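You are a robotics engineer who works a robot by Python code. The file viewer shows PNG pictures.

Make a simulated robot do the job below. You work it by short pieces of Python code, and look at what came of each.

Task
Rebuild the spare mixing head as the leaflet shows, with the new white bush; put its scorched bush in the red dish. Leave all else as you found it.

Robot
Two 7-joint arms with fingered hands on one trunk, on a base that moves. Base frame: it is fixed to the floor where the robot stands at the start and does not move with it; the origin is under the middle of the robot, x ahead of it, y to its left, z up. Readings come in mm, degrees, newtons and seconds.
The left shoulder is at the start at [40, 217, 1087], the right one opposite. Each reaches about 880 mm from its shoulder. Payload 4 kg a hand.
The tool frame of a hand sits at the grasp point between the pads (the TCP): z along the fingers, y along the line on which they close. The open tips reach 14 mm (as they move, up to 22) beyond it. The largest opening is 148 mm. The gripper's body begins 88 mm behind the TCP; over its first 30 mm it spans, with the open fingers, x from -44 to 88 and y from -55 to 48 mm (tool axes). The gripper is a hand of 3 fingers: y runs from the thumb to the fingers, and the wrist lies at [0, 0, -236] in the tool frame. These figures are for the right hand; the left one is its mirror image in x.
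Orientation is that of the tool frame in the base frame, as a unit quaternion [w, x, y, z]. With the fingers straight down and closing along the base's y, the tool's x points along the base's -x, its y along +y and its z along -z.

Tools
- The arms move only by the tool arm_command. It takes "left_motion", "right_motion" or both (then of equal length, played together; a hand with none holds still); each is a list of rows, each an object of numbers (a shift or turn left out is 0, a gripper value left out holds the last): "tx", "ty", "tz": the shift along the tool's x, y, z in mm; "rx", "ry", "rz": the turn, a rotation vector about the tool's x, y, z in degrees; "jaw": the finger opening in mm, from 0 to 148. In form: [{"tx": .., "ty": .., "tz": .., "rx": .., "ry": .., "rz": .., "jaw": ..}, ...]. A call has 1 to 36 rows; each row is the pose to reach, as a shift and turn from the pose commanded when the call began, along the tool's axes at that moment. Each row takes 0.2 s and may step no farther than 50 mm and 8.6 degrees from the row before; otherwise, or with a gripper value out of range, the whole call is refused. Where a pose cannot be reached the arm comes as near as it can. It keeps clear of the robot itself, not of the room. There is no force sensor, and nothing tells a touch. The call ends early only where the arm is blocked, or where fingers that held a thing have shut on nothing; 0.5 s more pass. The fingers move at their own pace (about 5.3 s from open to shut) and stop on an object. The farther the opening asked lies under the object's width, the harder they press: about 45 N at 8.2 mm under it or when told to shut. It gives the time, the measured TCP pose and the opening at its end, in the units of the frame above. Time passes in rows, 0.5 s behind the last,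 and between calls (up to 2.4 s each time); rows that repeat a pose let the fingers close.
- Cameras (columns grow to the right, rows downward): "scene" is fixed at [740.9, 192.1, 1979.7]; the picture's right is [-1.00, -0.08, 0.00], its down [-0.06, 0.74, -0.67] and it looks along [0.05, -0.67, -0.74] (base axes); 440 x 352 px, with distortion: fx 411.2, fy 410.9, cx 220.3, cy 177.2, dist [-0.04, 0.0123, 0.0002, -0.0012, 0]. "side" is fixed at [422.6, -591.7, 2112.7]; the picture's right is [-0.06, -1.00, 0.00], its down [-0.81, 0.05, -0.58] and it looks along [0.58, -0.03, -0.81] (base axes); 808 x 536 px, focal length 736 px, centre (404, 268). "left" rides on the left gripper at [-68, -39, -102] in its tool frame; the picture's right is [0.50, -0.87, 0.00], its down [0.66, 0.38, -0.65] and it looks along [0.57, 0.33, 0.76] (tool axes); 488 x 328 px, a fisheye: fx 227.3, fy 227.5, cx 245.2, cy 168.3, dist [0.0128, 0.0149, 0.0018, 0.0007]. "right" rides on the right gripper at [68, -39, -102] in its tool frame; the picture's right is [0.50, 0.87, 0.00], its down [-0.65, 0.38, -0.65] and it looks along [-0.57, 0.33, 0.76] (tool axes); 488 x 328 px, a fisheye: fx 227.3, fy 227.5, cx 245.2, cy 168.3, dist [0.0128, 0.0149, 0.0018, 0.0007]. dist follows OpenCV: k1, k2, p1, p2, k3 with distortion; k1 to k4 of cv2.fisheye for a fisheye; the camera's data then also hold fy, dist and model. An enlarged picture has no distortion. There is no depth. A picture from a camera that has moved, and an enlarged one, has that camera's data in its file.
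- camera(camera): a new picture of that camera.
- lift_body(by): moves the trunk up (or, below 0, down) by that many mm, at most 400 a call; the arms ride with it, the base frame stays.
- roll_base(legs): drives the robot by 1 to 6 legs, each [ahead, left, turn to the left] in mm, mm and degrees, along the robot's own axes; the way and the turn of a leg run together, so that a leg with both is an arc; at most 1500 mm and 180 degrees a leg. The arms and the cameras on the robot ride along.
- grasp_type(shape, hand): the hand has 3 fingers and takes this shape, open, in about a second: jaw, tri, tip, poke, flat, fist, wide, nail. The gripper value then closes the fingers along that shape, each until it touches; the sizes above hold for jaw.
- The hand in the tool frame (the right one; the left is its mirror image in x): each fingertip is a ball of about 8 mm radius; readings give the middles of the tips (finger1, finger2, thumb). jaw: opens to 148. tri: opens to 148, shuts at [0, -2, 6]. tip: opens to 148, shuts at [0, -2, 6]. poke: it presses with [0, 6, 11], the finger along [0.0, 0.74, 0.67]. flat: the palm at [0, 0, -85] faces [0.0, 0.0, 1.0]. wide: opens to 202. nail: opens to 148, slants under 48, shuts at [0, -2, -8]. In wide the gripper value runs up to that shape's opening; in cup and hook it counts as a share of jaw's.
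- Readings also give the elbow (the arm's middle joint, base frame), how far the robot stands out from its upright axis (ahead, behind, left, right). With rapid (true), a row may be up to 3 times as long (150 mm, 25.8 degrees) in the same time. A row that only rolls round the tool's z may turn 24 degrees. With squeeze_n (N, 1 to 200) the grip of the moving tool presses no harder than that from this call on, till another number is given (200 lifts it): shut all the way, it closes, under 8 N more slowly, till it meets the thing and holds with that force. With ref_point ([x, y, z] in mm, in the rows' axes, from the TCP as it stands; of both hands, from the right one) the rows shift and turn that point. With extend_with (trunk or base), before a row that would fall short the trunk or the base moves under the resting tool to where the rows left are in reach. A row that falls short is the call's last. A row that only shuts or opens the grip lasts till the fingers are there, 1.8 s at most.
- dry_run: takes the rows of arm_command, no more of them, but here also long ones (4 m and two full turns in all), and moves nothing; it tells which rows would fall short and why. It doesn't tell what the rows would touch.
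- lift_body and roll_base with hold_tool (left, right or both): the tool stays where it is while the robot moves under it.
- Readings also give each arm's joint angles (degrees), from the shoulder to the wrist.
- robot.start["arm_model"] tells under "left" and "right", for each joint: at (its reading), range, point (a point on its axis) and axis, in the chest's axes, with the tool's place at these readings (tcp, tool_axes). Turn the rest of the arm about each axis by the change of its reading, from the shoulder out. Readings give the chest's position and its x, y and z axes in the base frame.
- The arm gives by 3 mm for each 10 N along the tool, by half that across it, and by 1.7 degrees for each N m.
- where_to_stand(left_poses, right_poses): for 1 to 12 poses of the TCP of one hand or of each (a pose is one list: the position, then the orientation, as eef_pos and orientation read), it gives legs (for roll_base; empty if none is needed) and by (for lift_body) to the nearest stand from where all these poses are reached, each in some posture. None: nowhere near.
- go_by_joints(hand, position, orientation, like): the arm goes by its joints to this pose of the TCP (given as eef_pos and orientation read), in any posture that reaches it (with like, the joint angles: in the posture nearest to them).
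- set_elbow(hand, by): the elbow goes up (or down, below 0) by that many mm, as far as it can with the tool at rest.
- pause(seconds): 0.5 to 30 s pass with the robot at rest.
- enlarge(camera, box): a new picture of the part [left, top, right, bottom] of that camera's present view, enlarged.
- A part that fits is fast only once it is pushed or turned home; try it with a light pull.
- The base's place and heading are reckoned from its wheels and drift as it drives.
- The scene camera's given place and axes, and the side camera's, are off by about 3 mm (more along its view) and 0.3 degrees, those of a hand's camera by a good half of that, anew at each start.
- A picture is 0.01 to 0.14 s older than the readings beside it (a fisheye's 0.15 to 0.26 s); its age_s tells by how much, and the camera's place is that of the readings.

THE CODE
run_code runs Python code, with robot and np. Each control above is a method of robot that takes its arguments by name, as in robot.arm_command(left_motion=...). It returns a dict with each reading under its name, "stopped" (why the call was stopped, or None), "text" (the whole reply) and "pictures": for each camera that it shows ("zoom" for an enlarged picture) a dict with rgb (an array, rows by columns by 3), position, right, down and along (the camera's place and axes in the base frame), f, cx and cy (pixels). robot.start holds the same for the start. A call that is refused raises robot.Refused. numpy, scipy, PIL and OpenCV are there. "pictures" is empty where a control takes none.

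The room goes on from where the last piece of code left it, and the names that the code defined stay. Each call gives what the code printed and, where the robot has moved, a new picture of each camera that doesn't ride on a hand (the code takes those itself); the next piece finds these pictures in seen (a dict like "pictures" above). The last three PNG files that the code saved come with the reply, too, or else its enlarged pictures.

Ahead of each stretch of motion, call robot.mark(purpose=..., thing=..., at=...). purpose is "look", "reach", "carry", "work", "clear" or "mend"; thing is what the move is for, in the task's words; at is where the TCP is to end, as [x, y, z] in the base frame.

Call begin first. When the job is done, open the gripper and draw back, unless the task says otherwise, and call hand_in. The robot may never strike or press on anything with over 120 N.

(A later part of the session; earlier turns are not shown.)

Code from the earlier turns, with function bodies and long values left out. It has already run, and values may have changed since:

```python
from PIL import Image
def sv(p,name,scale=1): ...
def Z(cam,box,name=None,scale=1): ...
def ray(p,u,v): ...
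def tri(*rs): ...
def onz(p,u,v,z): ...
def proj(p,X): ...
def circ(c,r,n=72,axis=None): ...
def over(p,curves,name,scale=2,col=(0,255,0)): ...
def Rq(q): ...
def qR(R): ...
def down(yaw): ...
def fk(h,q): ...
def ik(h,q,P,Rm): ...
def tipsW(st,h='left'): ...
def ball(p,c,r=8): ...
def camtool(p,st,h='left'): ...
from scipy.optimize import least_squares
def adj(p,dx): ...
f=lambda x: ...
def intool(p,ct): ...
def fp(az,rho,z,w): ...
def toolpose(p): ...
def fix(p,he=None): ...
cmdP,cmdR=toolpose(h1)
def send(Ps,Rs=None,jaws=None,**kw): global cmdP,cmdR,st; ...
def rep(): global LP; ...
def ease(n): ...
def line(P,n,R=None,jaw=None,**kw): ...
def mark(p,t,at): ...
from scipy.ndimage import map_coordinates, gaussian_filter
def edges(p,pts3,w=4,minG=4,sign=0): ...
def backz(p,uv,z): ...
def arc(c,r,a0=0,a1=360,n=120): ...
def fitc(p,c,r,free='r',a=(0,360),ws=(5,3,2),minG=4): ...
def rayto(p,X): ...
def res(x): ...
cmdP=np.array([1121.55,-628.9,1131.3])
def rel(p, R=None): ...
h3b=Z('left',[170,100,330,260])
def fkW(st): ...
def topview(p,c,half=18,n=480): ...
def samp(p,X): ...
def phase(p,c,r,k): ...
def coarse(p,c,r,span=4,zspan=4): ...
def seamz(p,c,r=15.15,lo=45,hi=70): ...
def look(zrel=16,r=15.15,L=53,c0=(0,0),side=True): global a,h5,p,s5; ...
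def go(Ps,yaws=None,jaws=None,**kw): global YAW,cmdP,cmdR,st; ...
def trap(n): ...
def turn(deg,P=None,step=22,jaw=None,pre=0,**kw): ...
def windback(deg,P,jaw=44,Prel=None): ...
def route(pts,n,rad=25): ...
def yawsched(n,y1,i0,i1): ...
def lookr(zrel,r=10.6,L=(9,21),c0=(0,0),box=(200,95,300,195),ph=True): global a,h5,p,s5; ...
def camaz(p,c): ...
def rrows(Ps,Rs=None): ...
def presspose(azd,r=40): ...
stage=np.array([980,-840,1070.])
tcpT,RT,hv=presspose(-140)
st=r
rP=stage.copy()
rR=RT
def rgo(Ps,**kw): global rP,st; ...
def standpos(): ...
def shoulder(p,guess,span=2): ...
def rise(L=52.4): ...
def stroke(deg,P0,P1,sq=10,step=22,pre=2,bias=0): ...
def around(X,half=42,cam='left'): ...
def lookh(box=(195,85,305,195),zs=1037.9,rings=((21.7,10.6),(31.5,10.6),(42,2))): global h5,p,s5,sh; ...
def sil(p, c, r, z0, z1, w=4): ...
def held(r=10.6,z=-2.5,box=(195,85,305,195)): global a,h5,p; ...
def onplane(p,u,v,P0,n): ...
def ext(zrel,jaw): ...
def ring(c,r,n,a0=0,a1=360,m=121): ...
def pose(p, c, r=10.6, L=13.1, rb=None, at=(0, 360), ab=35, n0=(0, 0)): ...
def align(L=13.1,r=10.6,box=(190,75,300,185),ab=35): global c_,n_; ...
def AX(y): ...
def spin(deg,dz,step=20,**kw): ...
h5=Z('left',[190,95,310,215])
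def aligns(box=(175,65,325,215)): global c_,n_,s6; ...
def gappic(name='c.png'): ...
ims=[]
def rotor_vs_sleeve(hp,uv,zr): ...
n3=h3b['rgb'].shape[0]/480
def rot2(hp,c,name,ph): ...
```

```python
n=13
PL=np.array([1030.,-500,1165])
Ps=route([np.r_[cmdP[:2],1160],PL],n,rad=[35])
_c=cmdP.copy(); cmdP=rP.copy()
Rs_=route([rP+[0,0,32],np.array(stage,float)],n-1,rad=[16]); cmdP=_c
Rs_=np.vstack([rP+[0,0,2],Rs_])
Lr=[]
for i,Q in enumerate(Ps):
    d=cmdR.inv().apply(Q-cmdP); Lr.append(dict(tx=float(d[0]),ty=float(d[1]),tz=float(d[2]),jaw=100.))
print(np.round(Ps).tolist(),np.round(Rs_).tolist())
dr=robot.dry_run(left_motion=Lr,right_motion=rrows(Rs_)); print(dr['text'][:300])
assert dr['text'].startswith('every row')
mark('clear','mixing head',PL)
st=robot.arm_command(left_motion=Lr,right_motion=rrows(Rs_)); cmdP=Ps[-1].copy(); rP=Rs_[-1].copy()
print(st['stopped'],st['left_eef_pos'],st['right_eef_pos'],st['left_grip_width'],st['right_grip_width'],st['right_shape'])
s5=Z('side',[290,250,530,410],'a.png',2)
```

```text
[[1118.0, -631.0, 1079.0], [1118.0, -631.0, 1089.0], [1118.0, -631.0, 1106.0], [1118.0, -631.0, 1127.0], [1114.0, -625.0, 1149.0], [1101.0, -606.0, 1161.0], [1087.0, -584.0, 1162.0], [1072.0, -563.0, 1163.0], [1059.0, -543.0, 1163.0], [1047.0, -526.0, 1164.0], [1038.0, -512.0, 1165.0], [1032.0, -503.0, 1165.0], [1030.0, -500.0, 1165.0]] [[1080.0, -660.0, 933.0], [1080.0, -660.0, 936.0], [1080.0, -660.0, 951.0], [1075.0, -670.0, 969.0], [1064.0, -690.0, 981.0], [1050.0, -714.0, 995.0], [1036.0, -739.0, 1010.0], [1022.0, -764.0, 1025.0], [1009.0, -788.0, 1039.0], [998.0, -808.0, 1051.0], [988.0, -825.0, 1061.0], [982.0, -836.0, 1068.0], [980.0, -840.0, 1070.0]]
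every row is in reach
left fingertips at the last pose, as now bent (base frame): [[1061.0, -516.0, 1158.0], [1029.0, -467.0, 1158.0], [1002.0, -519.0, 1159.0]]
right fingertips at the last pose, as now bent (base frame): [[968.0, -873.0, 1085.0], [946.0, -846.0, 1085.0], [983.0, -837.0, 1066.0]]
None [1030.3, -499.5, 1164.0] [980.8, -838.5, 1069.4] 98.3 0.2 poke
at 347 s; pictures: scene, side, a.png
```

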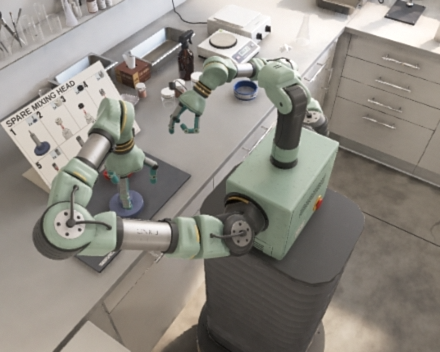

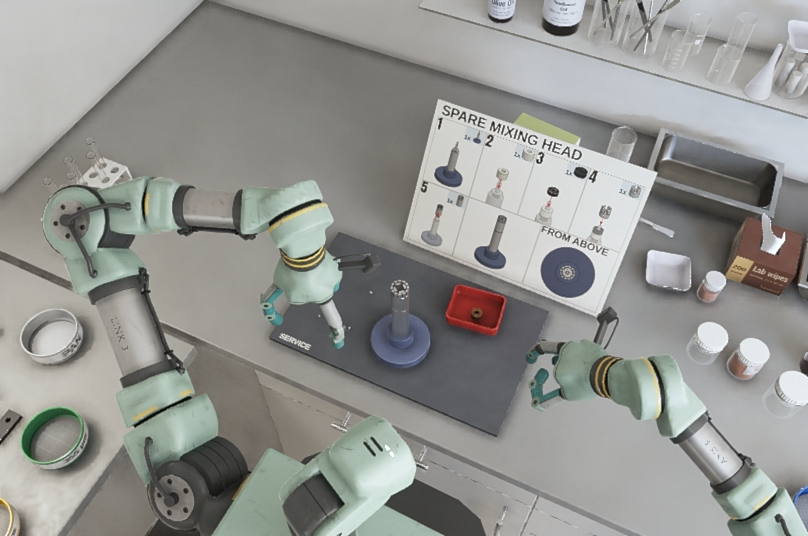

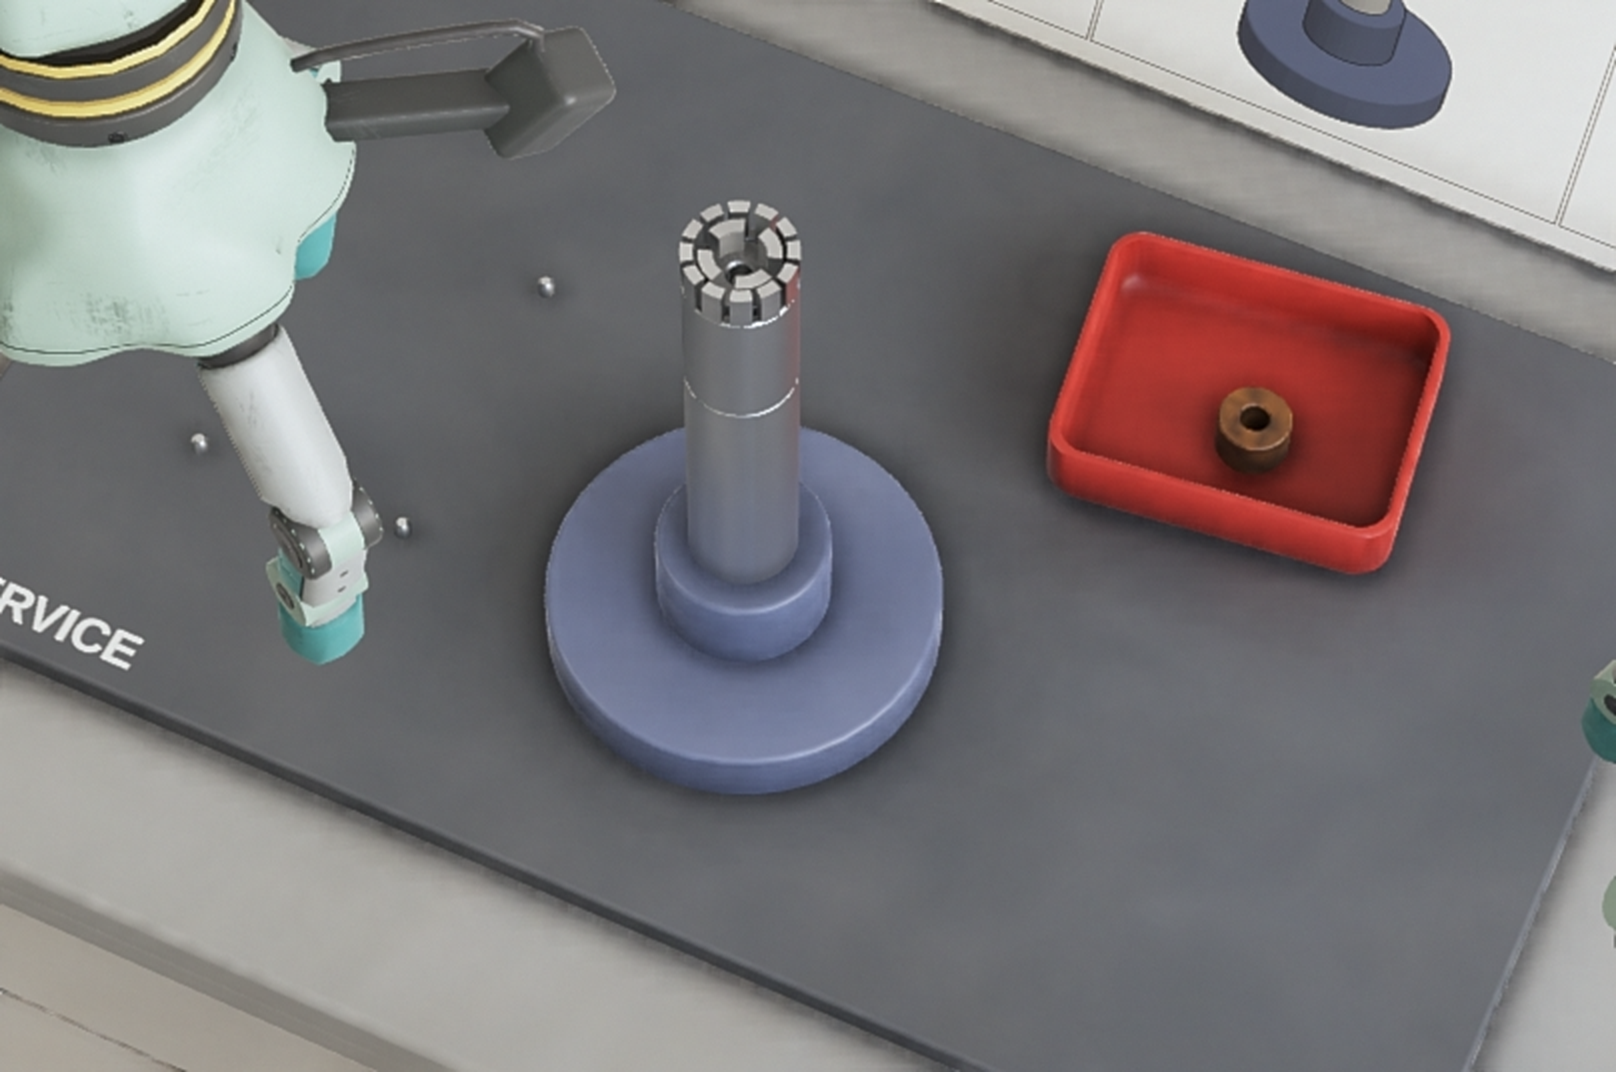

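```python
mark('clear','mixing head',rP)
st=robot.grasp_type(shape='jaw',hand='right'); print(st['stopped'],st['right_grip_width'],st['left_grip_width'])
A=robot.start['pictures']; B={k:robot.camera(camera=k)['pictures'][k] for k in ('side','scene')}
Image.fromarray(np.hstack([A['side']['rgb'],B['side']['rgb']])).save('a.png')
Image.fromarray(np.hstack([A['scene']['rgb'],B['scene']['rgb']])).resize((1760,704),Image.LANCZOS).save('b.png')
D=np.abs(gaussian_filter(A['side']['rgb'].astype(float).mean(2),1)-gaussian_filter(B['side']['rgb'].astype(float).mean(2),1)); Image.fromarray(np.clip(D*5,0,255).astype(np.uint8)).resize((1212,804)).save('c.png')
s5=Z('side',[335,272,469,372]); print('now',standpos()+[1108.23,-626.73])
c0=coarse(A['side'],[1112,-630,900],55.3,10,0); print('start',fitc(A['side'],c0,55.3,'n',a=(100,260),minG=2,ws=(3,2)))
```

```text
None 145.9 98.3
now [1111.02 -625.17]
start (array([1122.703, -628.239,  904.948]), 55.3, 120, 0.3557671740901931)
at 348 s; pictures: scene, side, a.png, b.png, c.png
```

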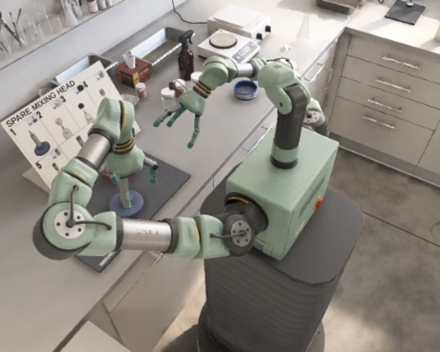

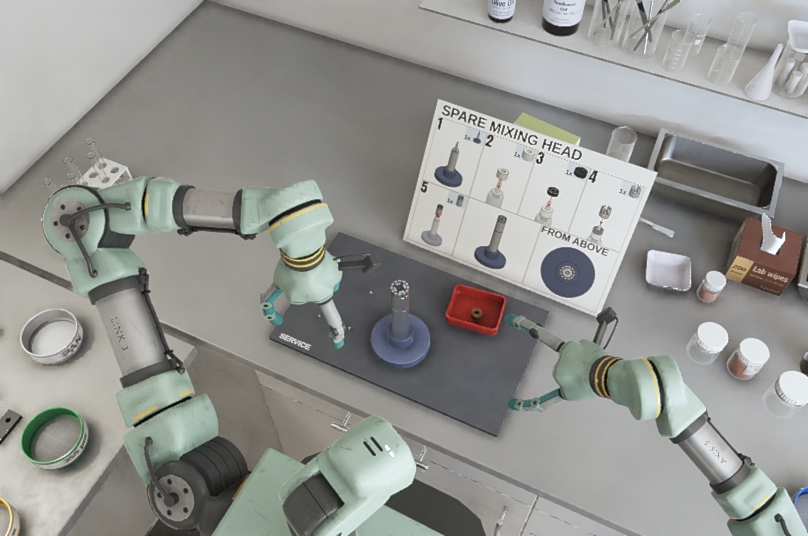

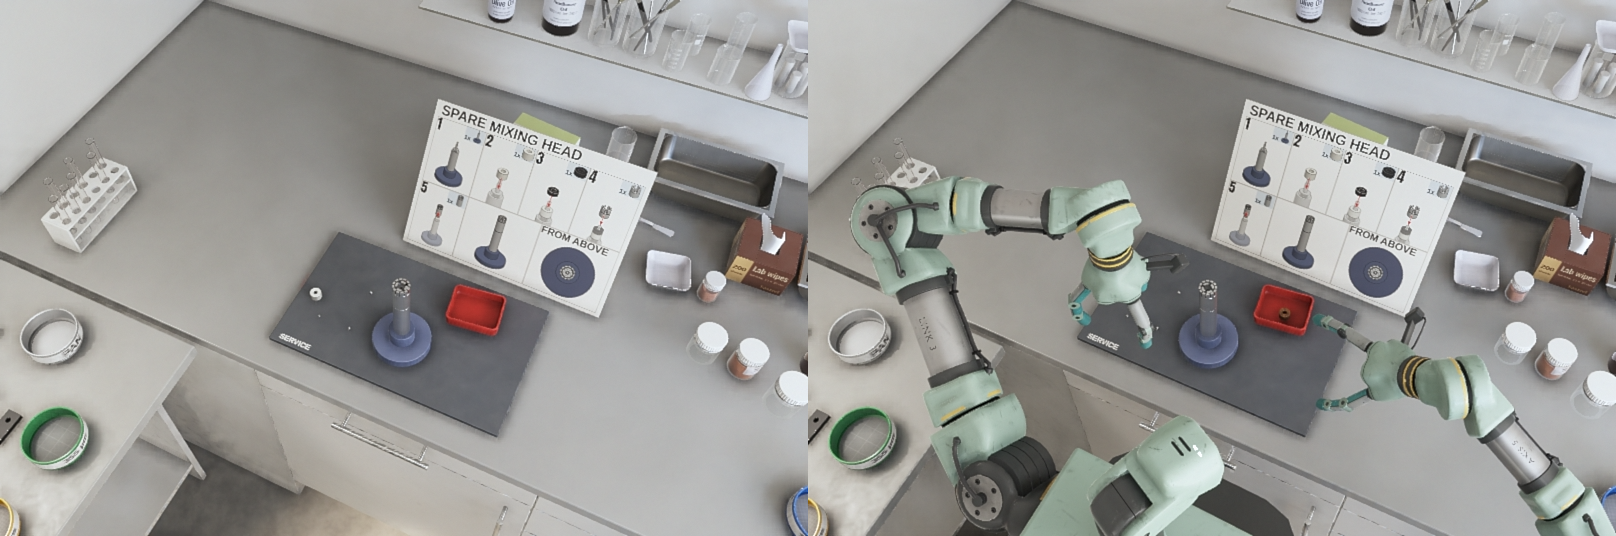

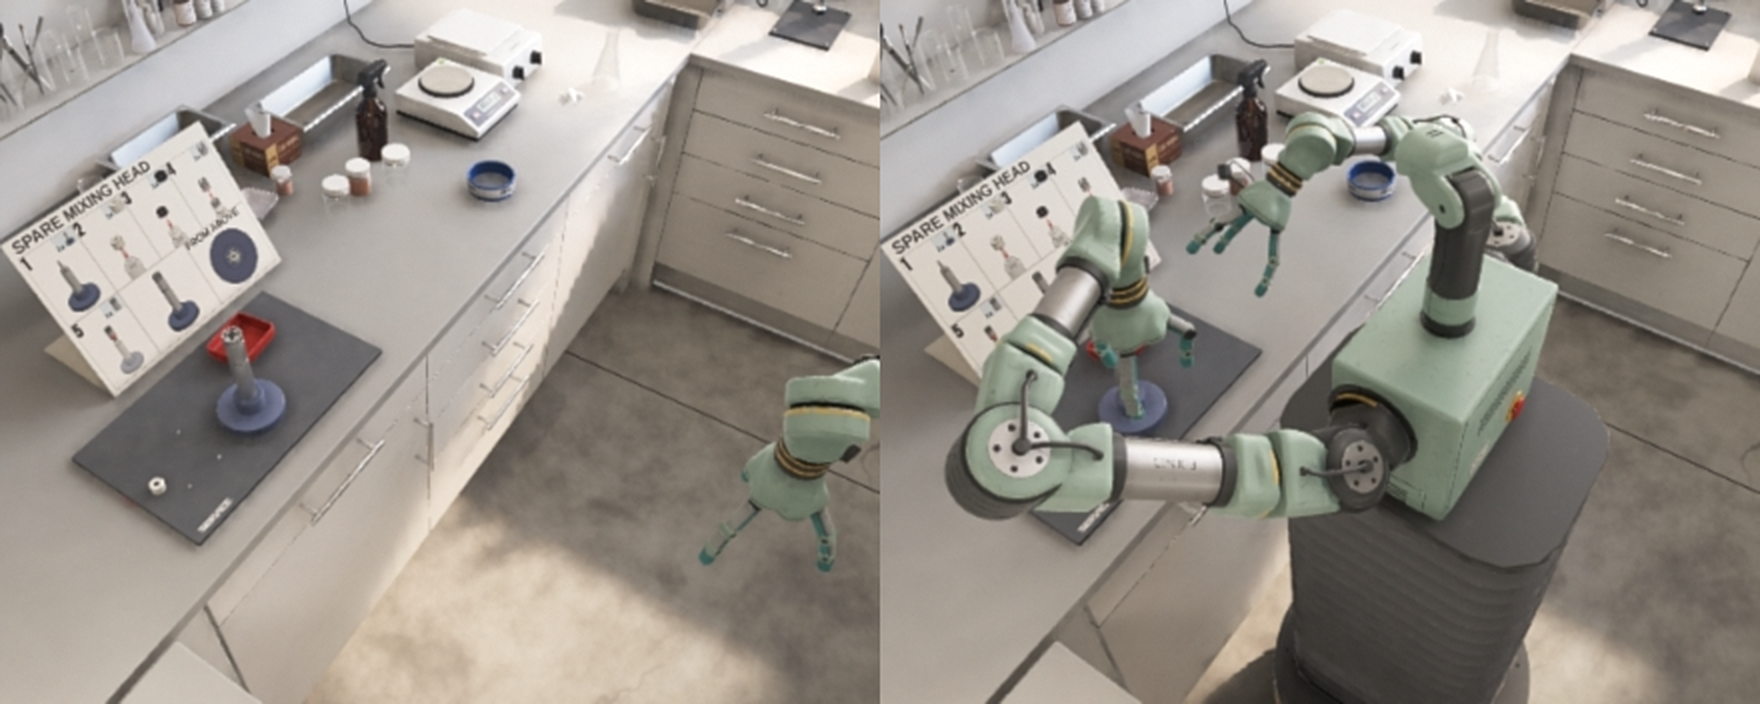

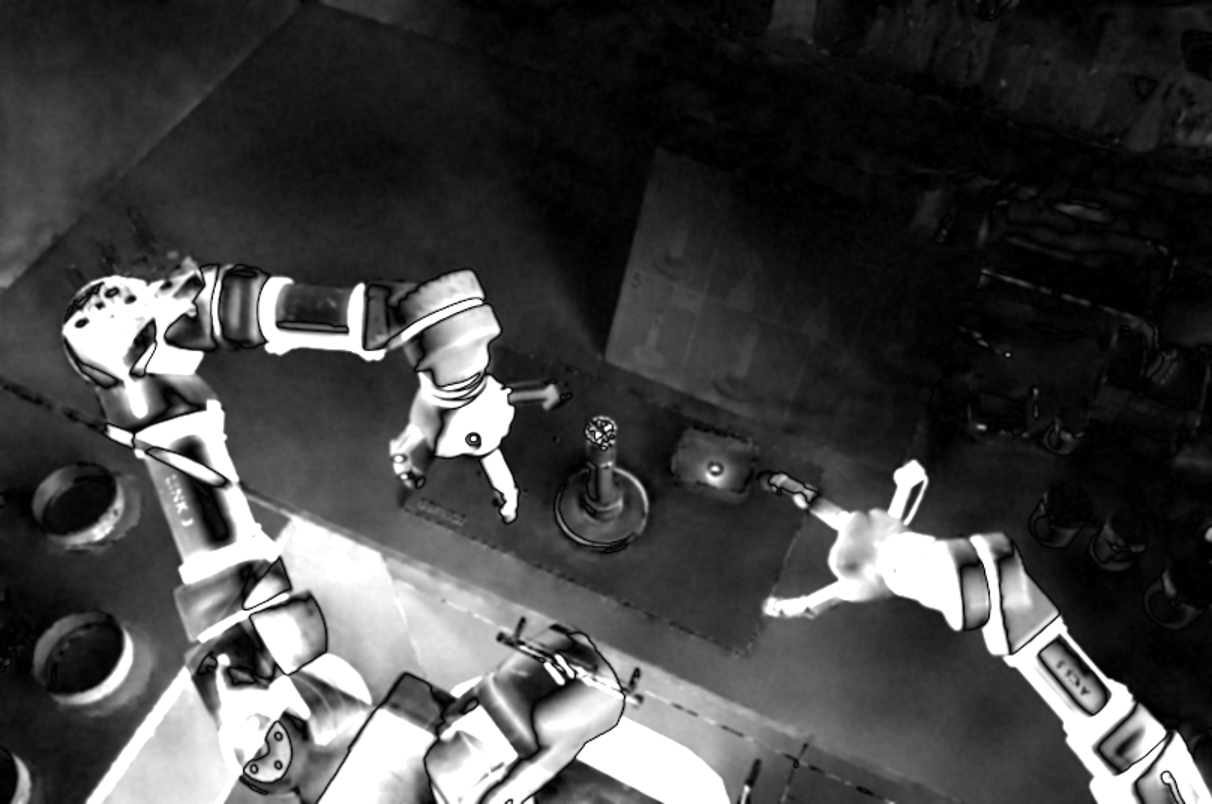

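Request:
hand_in()

```text
Handed in.
```

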